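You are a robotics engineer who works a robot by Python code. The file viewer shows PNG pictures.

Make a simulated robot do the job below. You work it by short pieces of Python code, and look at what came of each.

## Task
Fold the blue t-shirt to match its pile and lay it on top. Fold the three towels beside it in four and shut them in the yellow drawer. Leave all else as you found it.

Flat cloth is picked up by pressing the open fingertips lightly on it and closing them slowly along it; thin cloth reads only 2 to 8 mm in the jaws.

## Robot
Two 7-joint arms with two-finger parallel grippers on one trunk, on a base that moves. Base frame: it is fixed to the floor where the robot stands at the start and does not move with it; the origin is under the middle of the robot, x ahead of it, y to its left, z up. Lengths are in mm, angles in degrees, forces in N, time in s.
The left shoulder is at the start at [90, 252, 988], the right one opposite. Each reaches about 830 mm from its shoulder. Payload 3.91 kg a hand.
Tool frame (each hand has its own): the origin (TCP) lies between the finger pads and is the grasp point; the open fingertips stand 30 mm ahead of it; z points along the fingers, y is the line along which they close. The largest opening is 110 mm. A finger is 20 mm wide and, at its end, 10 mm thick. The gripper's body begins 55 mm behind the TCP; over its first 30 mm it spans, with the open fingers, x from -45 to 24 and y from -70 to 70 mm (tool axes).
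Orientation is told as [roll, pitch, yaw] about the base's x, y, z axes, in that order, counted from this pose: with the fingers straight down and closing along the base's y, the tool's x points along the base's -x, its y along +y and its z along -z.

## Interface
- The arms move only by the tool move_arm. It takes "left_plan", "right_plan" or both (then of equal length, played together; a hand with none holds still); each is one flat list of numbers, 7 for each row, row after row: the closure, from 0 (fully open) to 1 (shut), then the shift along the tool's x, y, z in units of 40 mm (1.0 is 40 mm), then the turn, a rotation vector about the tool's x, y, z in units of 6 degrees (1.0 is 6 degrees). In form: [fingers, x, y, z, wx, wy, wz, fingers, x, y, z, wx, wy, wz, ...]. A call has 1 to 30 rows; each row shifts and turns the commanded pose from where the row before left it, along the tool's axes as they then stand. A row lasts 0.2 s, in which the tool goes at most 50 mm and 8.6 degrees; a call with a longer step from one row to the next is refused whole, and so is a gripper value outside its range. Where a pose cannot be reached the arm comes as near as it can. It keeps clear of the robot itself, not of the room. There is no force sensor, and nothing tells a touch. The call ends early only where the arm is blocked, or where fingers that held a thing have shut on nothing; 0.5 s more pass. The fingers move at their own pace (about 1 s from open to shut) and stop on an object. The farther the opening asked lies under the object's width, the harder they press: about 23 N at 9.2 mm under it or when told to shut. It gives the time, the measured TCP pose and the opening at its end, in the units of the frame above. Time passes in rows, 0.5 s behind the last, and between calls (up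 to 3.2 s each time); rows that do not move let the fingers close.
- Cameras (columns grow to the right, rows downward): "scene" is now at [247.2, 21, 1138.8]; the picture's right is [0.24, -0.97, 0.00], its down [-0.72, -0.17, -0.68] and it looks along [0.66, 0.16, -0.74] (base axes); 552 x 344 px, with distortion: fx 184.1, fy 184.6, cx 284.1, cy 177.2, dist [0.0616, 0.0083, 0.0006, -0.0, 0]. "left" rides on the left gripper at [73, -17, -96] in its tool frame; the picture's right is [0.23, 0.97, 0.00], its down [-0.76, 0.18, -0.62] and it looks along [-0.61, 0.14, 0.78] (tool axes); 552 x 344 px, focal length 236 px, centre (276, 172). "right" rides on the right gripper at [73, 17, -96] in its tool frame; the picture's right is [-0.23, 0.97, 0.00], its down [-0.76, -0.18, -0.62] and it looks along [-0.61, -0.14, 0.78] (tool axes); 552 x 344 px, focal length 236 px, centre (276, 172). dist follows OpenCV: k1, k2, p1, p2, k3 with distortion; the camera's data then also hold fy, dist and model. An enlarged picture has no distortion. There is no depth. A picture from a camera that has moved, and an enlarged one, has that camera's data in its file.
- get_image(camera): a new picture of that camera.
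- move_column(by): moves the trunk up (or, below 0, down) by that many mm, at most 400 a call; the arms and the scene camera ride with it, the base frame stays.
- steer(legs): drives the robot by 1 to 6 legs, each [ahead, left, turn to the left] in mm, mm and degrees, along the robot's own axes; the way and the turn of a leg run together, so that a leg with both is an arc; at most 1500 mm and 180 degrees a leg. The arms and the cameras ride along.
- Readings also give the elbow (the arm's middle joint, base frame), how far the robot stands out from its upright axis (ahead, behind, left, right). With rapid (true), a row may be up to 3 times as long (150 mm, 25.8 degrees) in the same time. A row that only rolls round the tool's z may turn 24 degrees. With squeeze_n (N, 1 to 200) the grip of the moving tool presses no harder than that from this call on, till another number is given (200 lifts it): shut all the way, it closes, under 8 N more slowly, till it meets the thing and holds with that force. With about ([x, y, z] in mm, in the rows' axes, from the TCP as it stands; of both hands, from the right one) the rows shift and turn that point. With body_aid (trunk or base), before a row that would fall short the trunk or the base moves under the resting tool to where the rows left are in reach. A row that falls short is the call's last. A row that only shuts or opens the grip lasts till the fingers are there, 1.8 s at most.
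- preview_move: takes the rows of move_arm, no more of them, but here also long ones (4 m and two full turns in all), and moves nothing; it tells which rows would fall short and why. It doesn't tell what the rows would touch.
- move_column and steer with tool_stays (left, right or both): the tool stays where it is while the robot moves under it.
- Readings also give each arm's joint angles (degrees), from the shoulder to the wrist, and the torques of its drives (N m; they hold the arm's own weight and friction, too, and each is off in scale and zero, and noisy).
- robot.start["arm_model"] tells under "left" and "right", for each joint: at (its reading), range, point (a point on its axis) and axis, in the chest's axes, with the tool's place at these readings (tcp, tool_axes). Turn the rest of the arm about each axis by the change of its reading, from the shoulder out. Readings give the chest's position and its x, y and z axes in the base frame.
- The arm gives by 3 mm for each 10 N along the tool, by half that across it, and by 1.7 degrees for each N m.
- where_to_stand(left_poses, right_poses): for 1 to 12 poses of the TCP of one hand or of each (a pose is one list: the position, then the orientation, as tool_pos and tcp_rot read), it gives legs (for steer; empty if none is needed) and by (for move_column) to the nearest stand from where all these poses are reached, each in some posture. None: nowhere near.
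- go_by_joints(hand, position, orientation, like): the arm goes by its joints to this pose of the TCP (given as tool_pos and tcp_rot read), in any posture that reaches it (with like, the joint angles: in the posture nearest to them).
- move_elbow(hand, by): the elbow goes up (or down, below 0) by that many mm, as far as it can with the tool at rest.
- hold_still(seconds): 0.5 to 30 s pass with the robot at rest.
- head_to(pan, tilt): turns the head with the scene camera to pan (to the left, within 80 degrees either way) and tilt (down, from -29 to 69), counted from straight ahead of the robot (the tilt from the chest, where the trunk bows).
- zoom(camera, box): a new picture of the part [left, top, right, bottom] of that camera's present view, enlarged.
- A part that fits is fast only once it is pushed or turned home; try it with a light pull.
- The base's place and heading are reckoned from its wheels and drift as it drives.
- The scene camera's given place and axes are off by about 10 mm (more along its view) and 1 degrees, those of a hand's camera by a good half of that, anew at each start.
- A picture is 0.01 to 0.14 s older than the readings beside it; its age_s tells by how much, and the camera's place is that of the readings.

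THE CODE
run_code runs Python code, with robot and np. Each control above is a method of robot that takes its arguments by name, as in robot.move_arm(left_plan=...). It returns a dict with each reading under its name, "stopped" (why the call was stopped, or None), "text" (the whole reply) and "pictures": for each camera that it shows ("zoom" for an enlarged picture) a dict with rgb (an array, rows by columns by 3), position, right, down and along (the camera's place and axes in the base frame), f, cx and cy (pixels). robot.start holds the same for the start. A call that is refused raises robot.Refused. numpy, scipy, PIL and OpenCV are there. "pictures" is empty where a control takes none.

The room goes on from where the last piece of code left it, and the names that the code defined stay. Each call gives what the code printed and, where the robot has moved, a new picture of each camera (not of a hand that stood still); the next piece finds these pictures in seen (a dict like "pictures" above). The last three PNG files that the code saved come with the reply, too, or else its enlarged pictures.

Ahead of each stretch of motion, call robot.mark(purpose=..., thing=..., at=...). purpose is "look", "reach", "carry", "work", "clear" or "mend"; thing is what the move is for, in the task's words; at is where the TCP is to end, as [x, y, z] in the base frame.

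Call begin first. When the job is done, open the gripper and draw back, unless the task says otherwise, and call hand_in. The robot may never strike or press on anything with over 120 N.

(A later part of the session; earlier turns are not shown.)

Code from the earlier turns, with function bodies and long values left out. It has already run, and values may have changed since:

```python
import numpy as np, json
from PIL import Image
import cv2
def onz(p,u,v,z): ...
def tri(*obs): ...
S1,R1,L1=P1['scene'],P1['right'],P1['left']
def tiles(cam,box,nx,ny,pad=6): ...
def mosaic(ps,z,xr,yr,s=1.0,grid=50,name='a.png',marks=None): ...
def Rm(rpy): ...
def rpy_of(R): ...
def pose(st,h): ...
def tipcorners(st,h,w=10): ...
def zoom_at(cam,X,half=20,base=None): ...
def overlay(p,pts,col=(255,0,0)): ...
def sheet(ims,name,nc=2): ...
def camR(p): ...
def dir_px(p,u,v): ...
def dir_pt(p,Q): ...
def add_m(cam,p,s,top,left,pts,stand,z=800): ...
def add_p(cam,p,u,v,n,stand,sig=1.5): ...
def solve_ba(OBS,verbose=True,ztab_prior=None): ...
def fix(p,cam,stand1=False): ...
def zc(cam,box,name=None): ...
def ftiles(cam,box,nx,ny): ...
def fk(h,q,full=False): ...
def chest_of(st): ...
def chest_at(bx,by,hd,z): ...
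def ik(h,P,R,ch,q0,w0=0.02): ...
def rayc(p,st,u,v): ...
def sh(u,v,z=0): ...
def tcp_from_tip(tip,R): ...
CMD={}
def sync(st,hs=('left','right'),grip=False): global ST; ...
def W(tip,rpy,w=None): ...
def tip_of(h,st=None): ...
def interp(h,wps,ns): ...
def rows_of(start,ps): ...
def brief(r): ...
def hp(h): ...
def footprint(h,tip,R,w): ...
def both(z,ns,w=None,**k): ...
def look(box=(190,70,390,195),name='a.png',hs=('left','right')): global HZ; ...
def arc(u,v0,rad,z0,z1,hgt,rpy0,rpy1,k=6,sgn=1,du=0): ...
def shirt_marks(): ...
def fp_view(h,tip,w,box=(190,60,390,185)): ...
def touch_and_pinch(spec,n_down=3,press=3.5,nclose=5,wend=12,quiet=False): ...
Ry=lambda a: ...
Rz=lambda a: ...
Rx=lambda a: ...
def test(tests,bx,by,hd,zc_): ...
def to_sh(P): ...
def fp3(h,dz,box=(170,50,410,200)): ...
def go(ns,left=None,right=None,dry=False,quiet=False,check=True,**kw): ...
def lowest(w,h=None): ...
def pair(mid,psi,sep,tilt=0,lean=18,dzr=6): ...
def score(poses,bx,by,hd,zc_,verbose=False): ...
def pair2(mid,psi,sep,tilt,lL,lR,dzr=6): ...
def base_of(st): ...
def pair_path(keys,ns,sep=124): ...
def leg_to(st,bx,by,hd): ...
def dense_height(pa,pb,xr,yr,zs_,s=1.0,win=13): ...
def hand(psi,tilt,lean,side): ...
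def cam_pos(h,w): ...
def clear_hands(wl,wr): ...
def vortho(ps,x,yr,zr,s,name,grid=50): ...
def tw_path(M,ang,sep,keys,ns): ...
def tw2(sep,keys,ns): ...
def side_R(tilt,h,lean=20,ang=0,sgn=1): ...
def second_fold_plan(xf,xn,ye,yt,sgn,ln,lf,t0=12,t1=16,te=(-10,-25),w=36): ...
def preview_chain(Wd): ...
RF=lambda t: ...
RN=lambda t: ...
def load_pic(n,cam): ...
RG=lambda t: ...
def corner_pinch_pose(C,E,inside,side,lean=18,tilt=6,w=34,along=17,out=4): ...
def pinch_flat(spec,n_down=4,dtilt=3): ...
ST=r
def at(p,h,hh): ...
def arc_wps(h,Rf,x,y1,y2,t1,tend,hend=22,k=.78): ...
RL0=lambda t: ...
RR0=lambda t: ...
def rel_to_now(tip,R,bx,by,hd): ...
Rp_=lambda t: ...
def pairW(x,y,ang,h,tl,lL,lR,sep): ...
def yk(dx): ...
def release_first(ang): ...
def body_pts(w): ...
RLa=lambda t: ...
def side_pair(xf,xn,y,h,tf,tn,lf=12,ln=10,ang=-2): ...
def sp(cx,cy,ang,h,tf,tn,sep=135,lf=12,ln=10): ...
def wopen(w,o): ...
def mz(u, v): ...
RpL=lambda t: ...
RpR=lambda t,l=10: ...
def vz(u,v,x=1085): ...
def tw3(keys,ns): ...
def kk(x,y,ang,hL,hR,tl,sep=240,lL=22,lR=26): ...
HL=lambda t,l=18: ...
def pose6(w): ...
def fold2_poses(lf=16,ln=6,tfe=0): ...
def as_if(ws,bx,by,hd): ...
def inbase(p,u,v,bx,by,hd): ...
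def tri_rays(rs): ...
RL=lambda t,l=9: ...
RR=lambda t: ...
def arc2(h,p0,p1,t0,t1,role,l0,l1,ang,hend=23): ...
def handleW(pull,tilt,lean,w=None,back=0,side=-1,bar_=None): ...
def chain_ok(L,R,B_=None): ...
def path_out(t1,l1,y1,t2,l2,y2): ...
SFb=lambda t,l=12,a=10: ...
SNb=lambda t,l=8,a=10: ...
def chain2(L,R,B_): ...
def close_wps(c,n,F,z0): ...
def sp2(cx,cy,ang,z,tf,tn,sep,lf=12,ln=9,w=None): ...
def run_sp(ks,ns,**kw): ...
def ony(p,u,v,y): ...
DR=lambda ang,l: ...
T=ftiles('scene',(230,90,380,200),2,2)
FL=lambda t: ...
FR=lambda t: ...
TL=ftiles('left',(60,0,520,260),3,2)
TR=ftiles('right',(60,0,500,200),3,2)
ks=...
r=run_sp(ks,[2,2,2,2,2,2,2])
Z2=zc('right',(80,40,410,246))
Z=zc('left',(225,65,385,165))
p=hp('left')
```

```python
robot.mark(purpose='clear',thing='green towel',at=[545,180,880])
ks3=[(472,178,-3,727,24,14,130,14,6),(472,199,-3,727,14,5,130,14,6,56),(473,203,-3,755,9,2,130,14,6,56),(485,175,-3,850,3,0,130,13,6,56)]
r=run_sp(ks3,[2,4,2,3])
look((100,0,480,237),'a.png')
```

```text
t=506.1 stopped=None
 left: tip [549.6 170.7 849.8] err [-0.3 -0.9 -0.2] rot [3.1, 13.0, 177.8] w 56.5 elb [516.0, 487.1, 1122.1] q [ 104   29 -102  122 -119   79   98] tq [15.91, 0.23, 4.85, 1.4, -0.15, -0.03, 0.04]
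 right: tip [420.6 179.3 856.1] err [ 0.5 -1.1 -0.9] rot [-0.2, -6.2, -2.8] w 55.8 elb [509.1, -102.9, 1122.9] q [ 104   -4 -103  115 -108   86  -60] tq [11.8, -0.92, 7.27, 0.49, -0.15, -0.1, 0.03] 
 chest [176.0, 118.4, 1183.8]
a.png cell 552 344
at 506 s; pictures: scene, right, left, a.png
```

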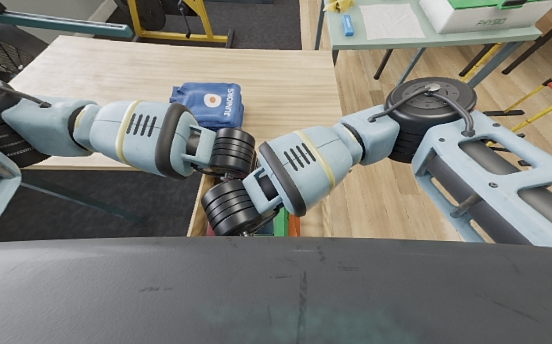

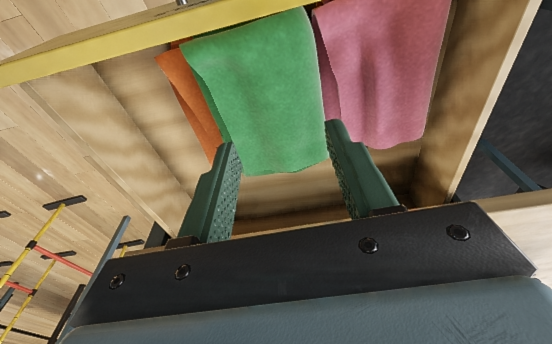

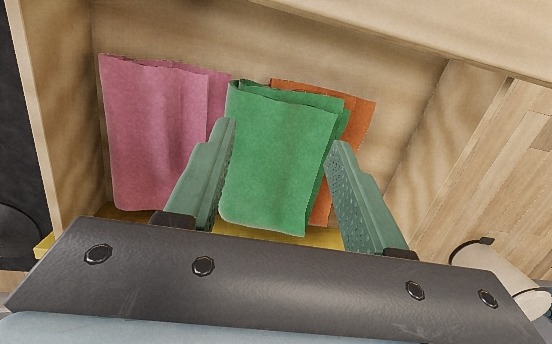

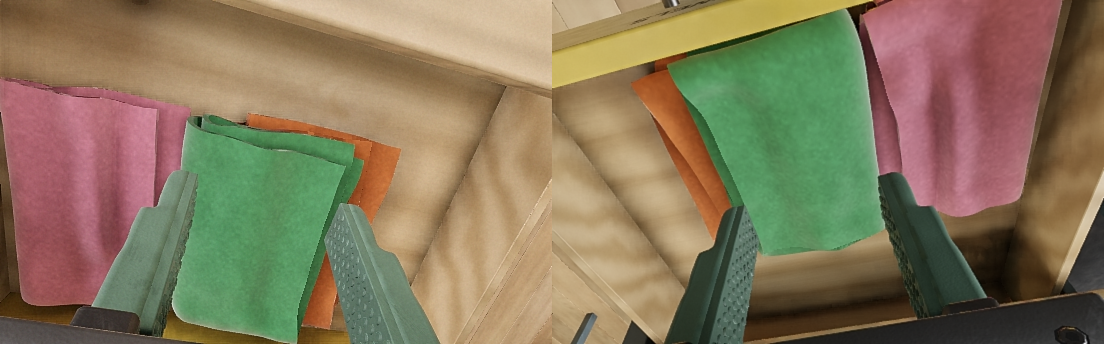

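```python
Z1=zc('left',(210,60,390,172));Z2=zc('left',(200,150,380,262));Z3=zc('right',(200,110,360,210));Z4=zc('right',(140,0,330,118))
sheet([Z1['rgb'],Z2['rgb'],Z3['rgb'],Z4['rgb']],'a.png')
p=hp('left');q=hp('right')
print('green near open',tri((p,303,236),(q,180,45)))
# heights by plane sweep between the two hand cameras
TL=ftiles('left',(80,40,400,260),2,2);TR=ftiles('right',(140,0,470,200),2,2)
zs=np.arange(685,775,4);xr,yr=(370,590),(20,370)
def prep(im):
    g=im.astype(np.float32)[...,1];return g-cv2.GaussianBlur(g,(0,0),4)
cs=[]
for z_ in zs:
    a=prep(mosaic(TL,z_,xr,yr,1.0,name=None));b=prep(mosaic(TR,z_,xr,yr,1.0,name=None))
    a=np.clip(a,-4,4);b=np.clip(b,-4,4);G=lambda v:cv2.GaussianBlur(v,(0,0),9)
    cs.append(G(a*b)/np.sqrt(G(a*a)*G(b*b)+1e-6))
cs=np.array(cs);H=zs[cs.argmax(0)];C=cs.max(0)
for x_ in(550,520,490,460,430,400): print(x_,[f"{H[590-x_,370-y_]}({C[590-x_,370-y_]:.1f})" for y_ in(330,290,250,200,170,140,110,90)])
```

```text
a.png cell 552 344
green near open (array([374. ,  97.1, 732.7]), [2.5, 2.5])
550 ['745(0.3)', '725(0.2)', '745(0.1)', '745(0.3)', '741(0.3)', '749(0.2)', '733(0.3)', '725(0.1)']
520 ['745(0.4)', '745(0.1)', '733(0.2)', '769(0.2)', '753(0.1)', '749(0.1)', '745(0.3)', '741(0.2)']
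490 ['761(0.5)', '749(0.2)', '773(0.2)', '689(0.2)', '685(0.1)', '705(0.1)', '769(0.3)', '749(0.1)']
460 ['757(0.4)', '709(0.5)', '745(0.2)', '721(-0.0)', '749(0.1)', '737(0.1)', '773(0.1)', '737(-0.0)']
430 ['757(0.3)', '689(0.4)', '749(0.2)', '757(0.2)', '725(0.2)', '757(0.1)', '705(0.1)', '773(-0.0)']
400 ['737(0.4)', '725(0.3)', '721(0.3)', '769(0.2)', '725(0.1)', '729(0.1)', '721(0.3)', '721(0.2)']
at 506 s; pictures: a.png
```

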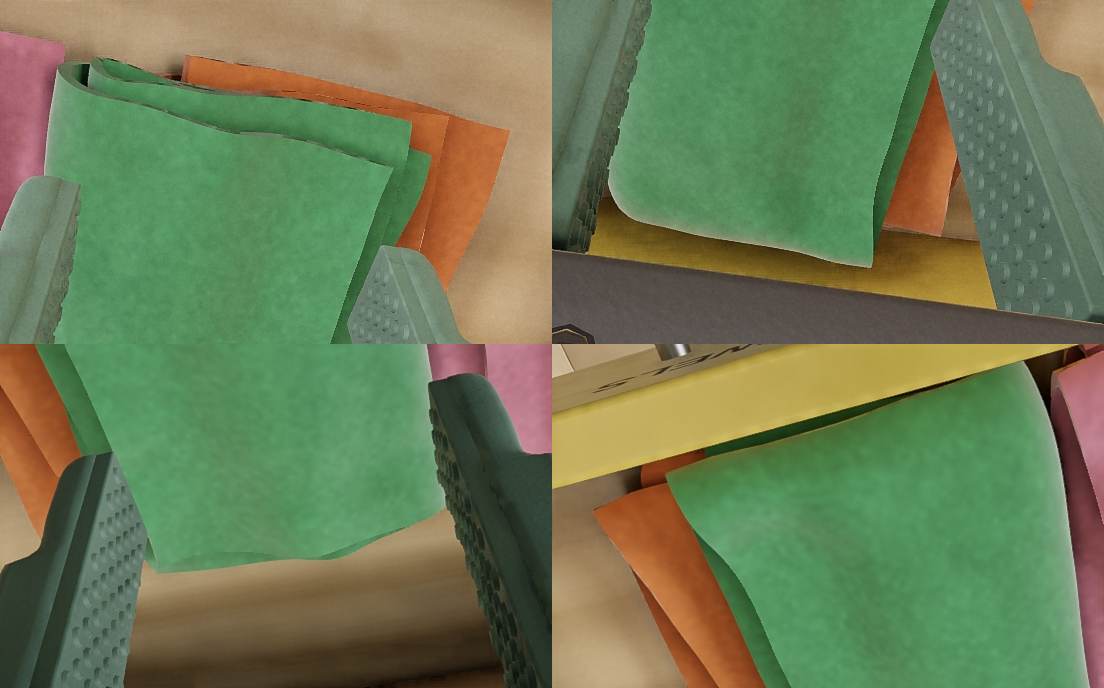

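```python
print('far open',tri((Z1,391,168),(Z3,160,214)),'far fold',tri((Z1,58,72),(Z3,445,168)),'mid',tri((Z1,255,134),(Z3,262,208)))
print('near open',tri((Z2,320,266),(Z4,115,130)),'near fold',tri((Z2,62,195),(Z4,478,25)))
print('panel top inner',onz(q,200,42,766).round(),onz(q,340,2,766).round(),onz(p,60,248,766).round())
print('table edge',onz(p,300,15,798).round(),onz(q,480,205,798).round())
```

```text
far open (array([547.2,  96.5, 731.6]), [1.8, 1.8]) far fold (array([560.6, 214.1, 727.1]), [1.4, 1.4]) mid (array([552. , 143.4, 735.3]), [2.7, 2.7])
near open (array([373.6,  96.1, 733.2]), [3.4, 3.4]) near fold (array([383.3, 215.4, 708.5]), [2.8, 2.8])
panel top inner [371. 130. 766.] [376. 240. 766.] [365. 379. 766.]
table edge [620. 166. 798.] [627. 381. 798.]
at 506 s; pictures: none, as the robot has not moved
```

```python
uu=Rz(-3.5)@[1,0,0]
def pushW(y0,s,lean,z=742,tilt=0,w=None):
    p=np.array([349.5+(y0-175)*0.055,y0,z])+uu*(s-10*np.cos(np.radians(lean)));return W(p,side_R(tilt,'near',lean,-3.5),w)
Lrest=W([560,400,930],side_R(8,'far',12,-3),56)
for y0 in(160,120,80):
  for l0,tl_ in((0,0),(0,-15),(6,-20)):
    R=[pushW(y0,-10,l0,830,tl_,0),pushW(y0,-10,l0,742,tl_),pushW(y0,60,l0+8,742,tl_),pushW(y0,180,26,742,tl_/2),pushW(y0,295,34,742,0)]
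    ns=[4,3,3,5,5]
    rows={'right_plan':rows_of(CMD['right'],interp('right',R,ns)).ravel().tolist(),'left_plan':rows_of(CMD['left'],interp('left',[Lrest,None],[7,13])).ravel().tolist()}
    print(y0,l0,tl_,robot.preview_move(**rows)['text'][:140])
```

```text
160 0 0 every row is in reach
160 0 -15 every row is in reach
160 6 -20 every row is in reach
120 0 0 every row is in reach
120 0 -15 every row is in reach
120 6 -20 every row is in reach
80 0 0 every row is in reach
80 0 -15 right hand would fall short: row 4 (row 4: joint 4 at its end (1 is at the shoulder); short by 9.0 mm and 2.0 degrees; another posture of th
80 6 -20 right hand would fall short: row 3, 4, 5 (row 3: joint 4 at its end (1 is at the shoulder); short by 13.0 mm and 2.0 degrees; another postur
at 506 s; pictures: scene
```

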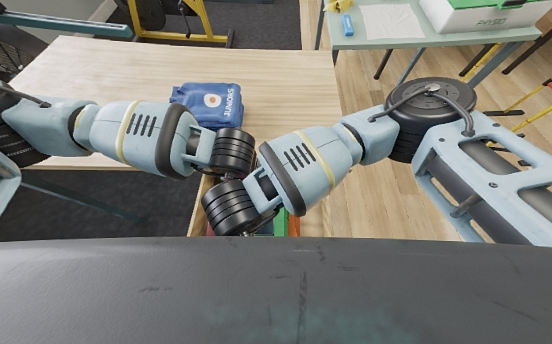

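```python
robot.mark(purpose='reach',thing='yellow drawer',at=[329,161,768])
r=go([4,2],left=[W([558,330,910],side_R(6,'far',12,-3),56),Lrest],right=[pushW(162,-10,2,835,0,0),pushW(162,-10,0,795,0,0)])
q=zc('right',(130,40,430,227));Image.fromarray(np.array(overlay(q,footprint('right',tip_of('right',r)*[1,1,0]+[0,0,740],CMD['right'][1],0)))).save('a.png')
```

```text
t=508.5 stopped=None
 left: tip [559.7 398.7 929.8] err [-0.3 -1.3 -0.2] rot [8.1, 11.9, 178.8] w 56.5 elb [334.1, 678.8, 1171.2] q [ 112   76  -96  132 -101   72   58] tq [10.28, 0.27, 5.01, 0.0, 0.01, -0.18, 0.01]
 right: tip [328.8 162.6 795.2] err [-0.  -0.6  0.2] rot [0.0, 0.2, -3.5] w 0.0 elb [494.0, -93.1, 1069.1] q [  96   -5 -112  121 -115   82  -49] tq [10.36, -2.86, 6.9, 2.19, -0.11, -0.07, 0.09] 
 chest [176.0, 118.3, 1184.0]
at 509 s; pictures: scene, right, left, a.png
```

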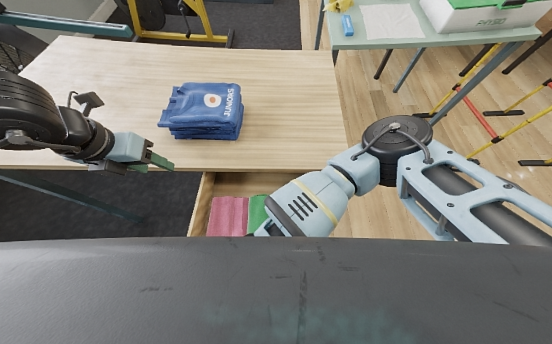

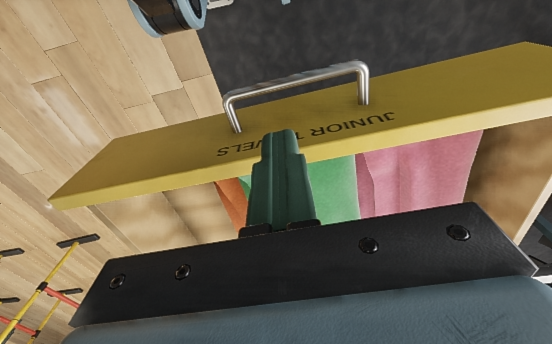

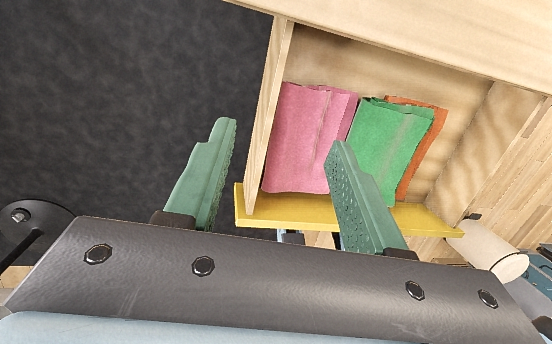

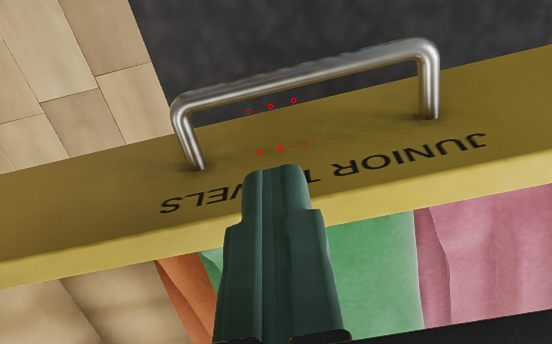

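```python
print('panel outer top',onz(q,100,250,766).round(),onz(q,450,178,766).round())
Z=zc('left',(240,60,470,230));Image.fromarray(Z['rgb']).resize((1104,688),Image.LANCZOS).save('b.png')
robot.mark(purpose='work',thing='yellow drawer',at=[612,145,764])
r=go([3,5,7,6],right=[pushW(162,-9,0,739),pushW(162,55,8,739),pushW(162,170,26,739),pushW(162,262,34,738)])
S=zc('scene',(190,140,350,240));Image.fromarray(S['rgb']).save('a.png')
```

```text
panel outer top [351.  71. 766.] [359. 227. 766.]
t=513.2 stopped=None
 left: tip [559.1 398.7 929.9] err [-0.9 -1.3 -0.1] rot [8.1, 11.9, 178.8] w 56.5 elb [334.1, 678.8, 1171.2] q [ 112   76  -96  132 -101   72   59] tq [10.63, -0.17, 4.71, 0.08, -0.03, -0.18, 0.03]
 right: tip [594.8 146.8 737.5] err [-7.2  0.3 -0.5] rot [0.2, -32.8, -3.5] w 0.0 elb [502.1, -104.1, 1089.8] q [ 100   -4 -124   93 -140   71  -60] tq [20.12, 1.03, 7.39, -4.7, -2.31, 1.12, 0.1] 
 chest [175.3, 118.5, 1183.8]
at 513 s; pictures: scene, right, b.png, a.png
```

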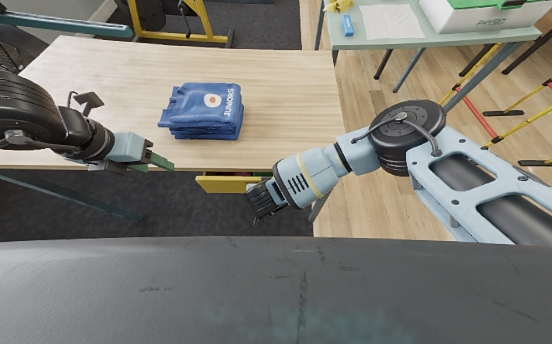

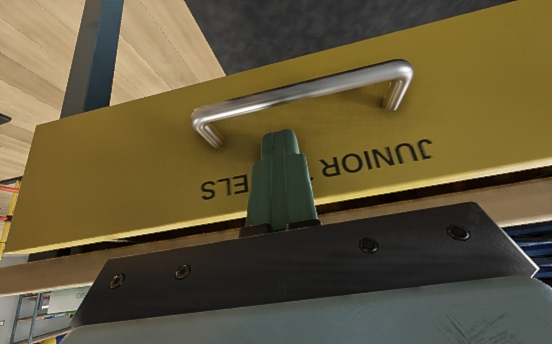

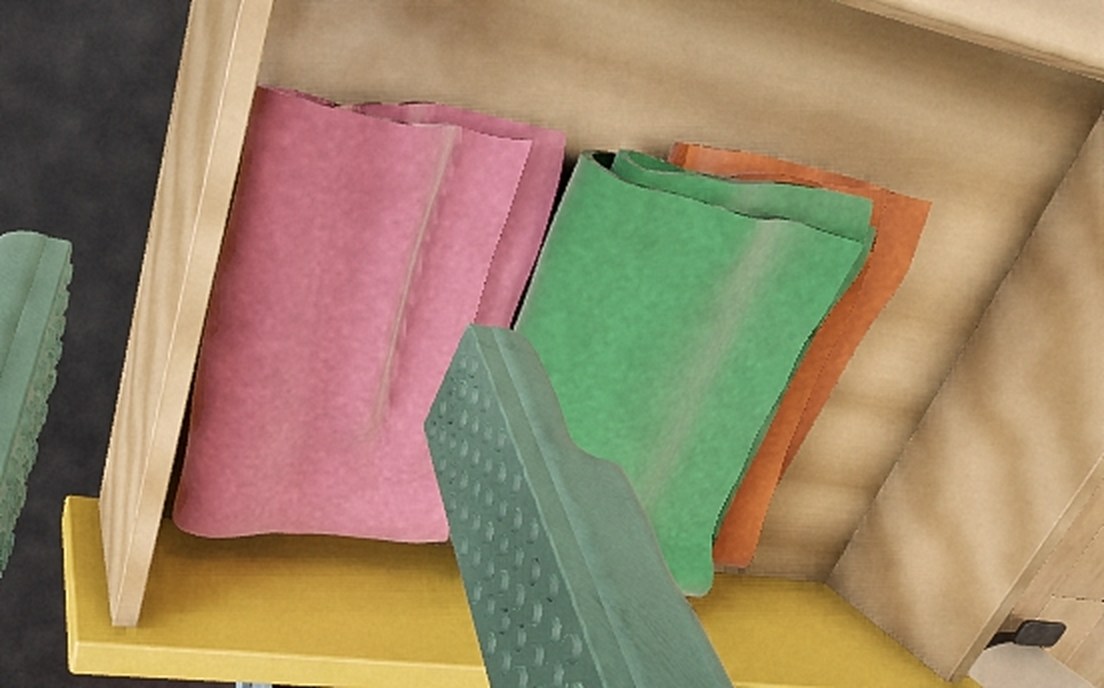

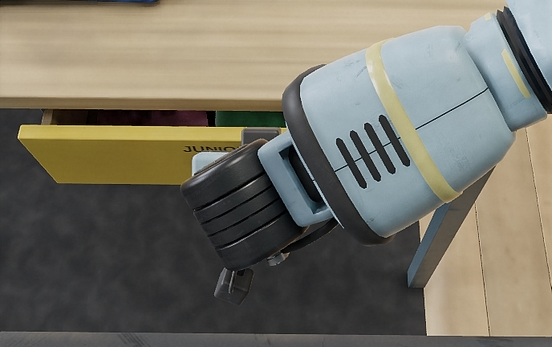

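```python
for s_,n_rows in((292,3),(299,1),(305,1),(310,1)):
    r=go([n_rows],right=[pushW(162,s_,35,738)],quiet=True)
    e=(tip_of('right',r)-tip_of('right')).round(1);print(s_,tip_of('right',r).round(1),e,r['stopped'],r['right_joint torques'])
    if e[0]<-10.5 or r['stopped']: break
S=zc('scene',(190,140,350,240));Image.fromarray(S['rgb']).save('a.png')
```

```text
292 [624.8 145.2 737.5] [-7.2  0.5 -0.5] None [20.08, 1.13, 7.33, -4.59, -2.26, 0.92, 0.02]
299 [627.3 145.  737.3] [-11.8   0.8  -0.7] None [22.71, 2.35, 8.02, -7.74, -3.21, 1.05, -0.07]
at 515 s; pictures: scene, right, a.png
```

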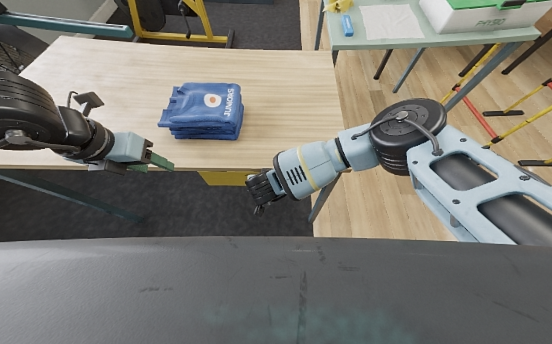

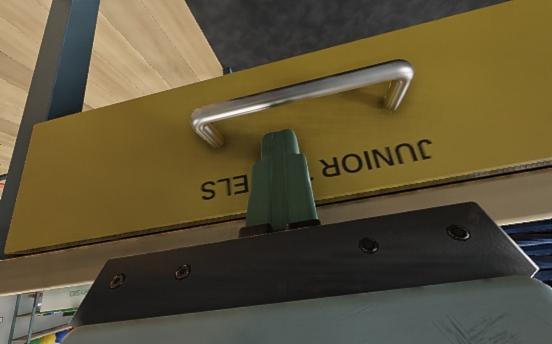

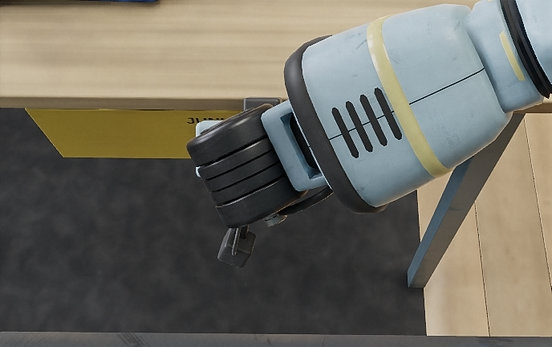

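```python
robot.mark(purpose='clear',thing='yellow drawer',at=[480,-130,900])
r=go([3,7],right=[W([580,140,778],side_R(0,'near',32,-3.5),10),W([490,-130,875],side_R(0,'near',10,-3.5),110)],left=[W([552,400,930],side_R(8,'far',12,-3),70),W([490,410,915],side_R(8,'far',10,-3),110)])
S=zc('scene',(150,70,350,195));Image.fromarray(S['rgb']).resize((1104,694),Image.LANCZOS).save('a.png')
T=ftiles('scene',(140,70,260,150),2,2);mosaic(T,885,(690,1010),(190,540),2.4,50,'b.png')
S1=zc('scene',(190,155,320,200))
print('bar now',[onz(S1,*uv,712).round() for uv in()])
Image.fromarray(S1['rgb']).resize((1104,694),Image.LANCZOS).save('c.png')
```

```text
Traceback (most recent call last):
  File "code265", line 2, in <module>
    r=go([3,7],right=[W([580,140,778],side_R(0,'near',32,-3.5),10),W([490,-130,875],side_R(0,'near',10,-3.5),110)],left=[W([552,400,930],side_R(8,'far',12,-3),70),W([490,410,915],side_R(8,'far',10,-3),110)])
  File "code46", line 11, in go
    r=_go(ns,left,right,quiet=quiet,**kw)
  File "code21", line 47, in go
    if not kw.get('rapid') and not dry: assert md<=50 and (mw<=8.6),(h,md,mw)
                                               ^^^^^^^^^^^^^^^^^^^^
AssertionError: ('right', np.float64(64.29205571738254), np.float64(3.142857142857152))
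at 515 s; pictures: scene
```

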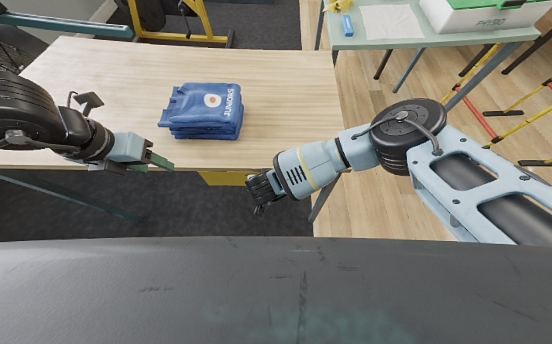

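```python
r=go([3,9],right=[W([580,140,778],side_R(0,'near',32,-3.5),10),W([490,-100,870],side_R(0,'near',10,-3.5),110)],left=[W([552,400,930],side_R(8,'far',12,-3),70),W([500,410,915],side_R(8,'far',10,-3),110)])
S=zc('scene',(150,70,350,195));Image.fromarray(S['rgb']).resize((1104,694),Image.LANCZOS).save('a.png')
T=ftiles('scene',(140,70,260,150),2,2);mosaic(T,885,(690,1010),(190,540),2.4,50,'b.png')
S1=zc('scene',(190,150,320,205));Image.fromarray(S1['rgb']).resize((1104,694),Image.LANCZOS).save('c.png')
```

```text
t=518.1 stopped=None
 left: tip [500.1 408.7 914.2] err [ 0.1 -1.3 -0.8] rot [8.1, 10.1, 178.5] w 110.0 elb [289.0, 693.1, 1168.2] q [ 108   84  -97  142 -104   71   60] tq [8.01, 0.13, 4.11, 0.67, -0.01, -0.19, 0.02]
 right: tip [ 490.5 -102.3  870.2] err [ 0.5 -2.3  0.2] rot [-0.1, -10.0, -3.5] w 110.0 elb [407.0, -376.9, 1214.1] q [ 125   48 -125  138 -114   67  -86] tq [12.03, -0.95, 5.42, 0.64, -0.24, -0.24, 0.05] 
 chest [175.7, 118.4, 1184.2]
at 518 s; pictures: scene, right, left, a.png, b.png, c.png
```

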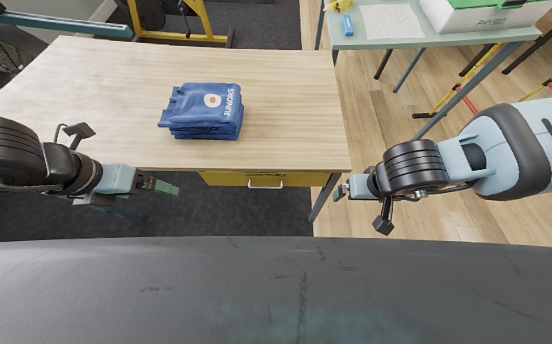

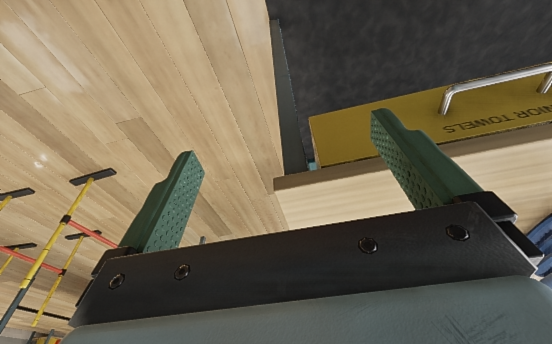

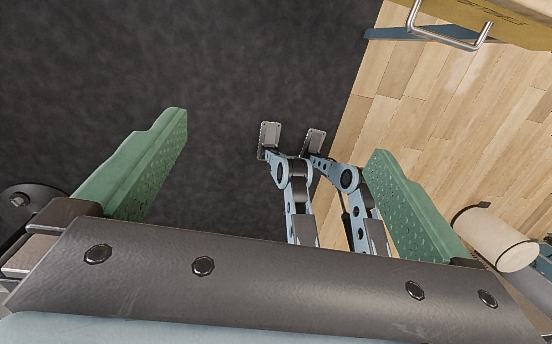

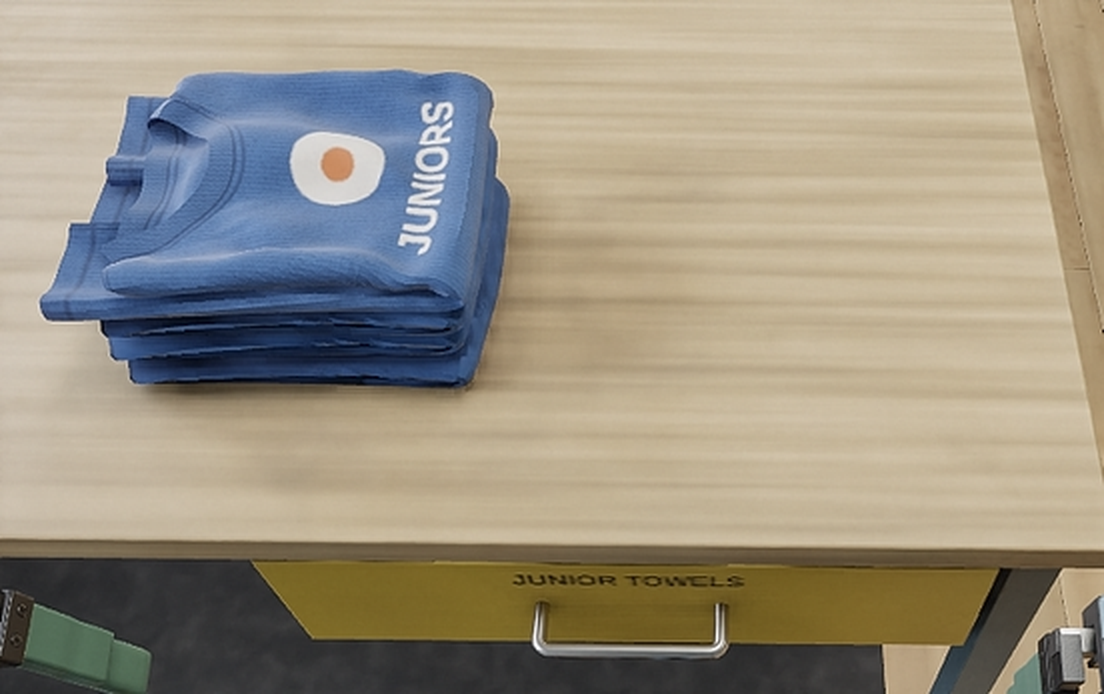

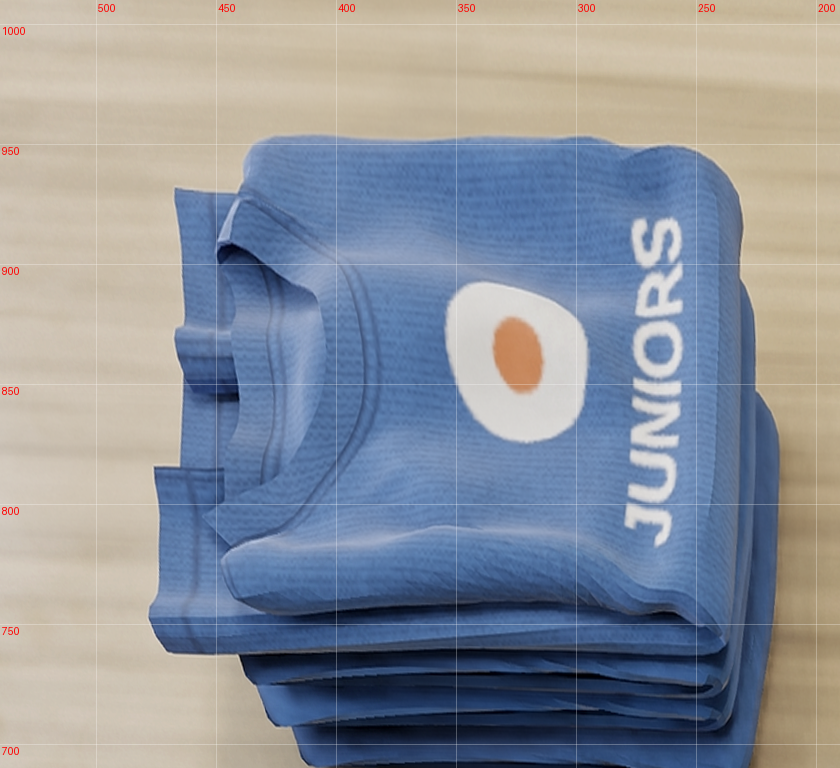

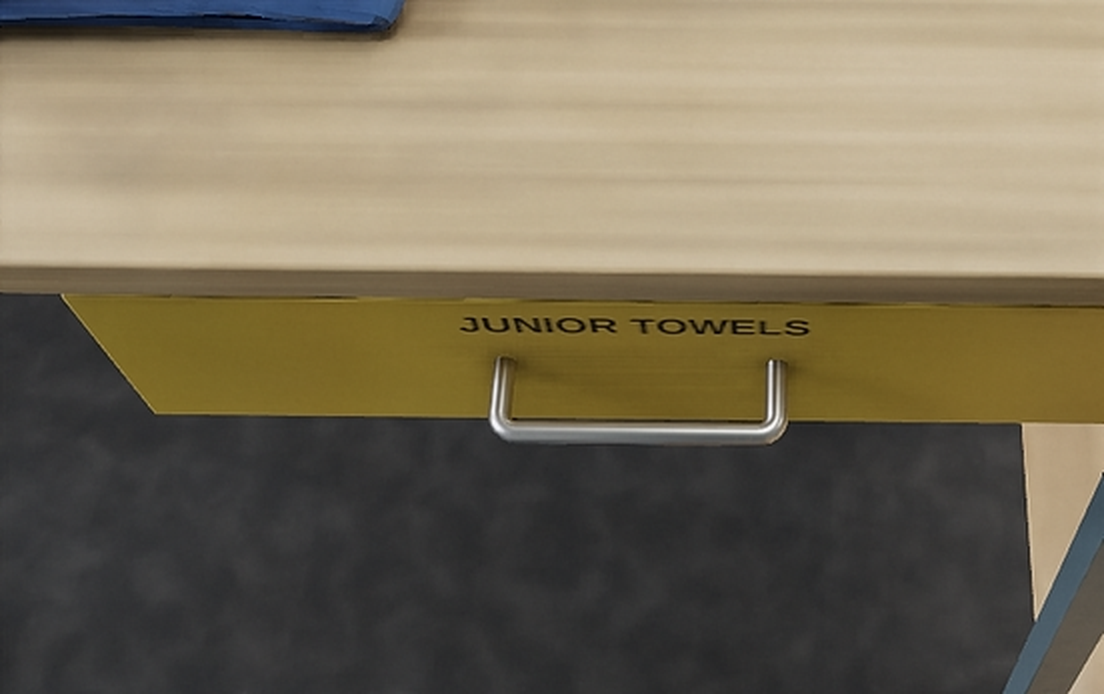

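```python
k=S1['rgb'].shape[1]/1104
bl,br=onz(S1,500*k,432*k,712),onz(S1,778*k,434*k,712);el,er=onz(S1,400*k,270*k,798),onz(S1,900*k,274*k,798)
b=(bl+br)/2;xe=np.interp(b[1],[er[1],el[1]],[er[0],el[0]])
print('now: bar',b.round(1),'table edge',round(xe,1),'gap',round(xe-b[0],1))
print('before opening: gap',round(np.interp(158,[17.1,209.9],[620.2,628.3])-597,1))
```

```text
now: bar [599.8 154.1 712. ] table edge 629.7 gap 29.9
before opening: gap 29.1
at 518 s; pictures: none, as the robot has not moved
```

Request:
hand_in()

```text
Handed in.
```

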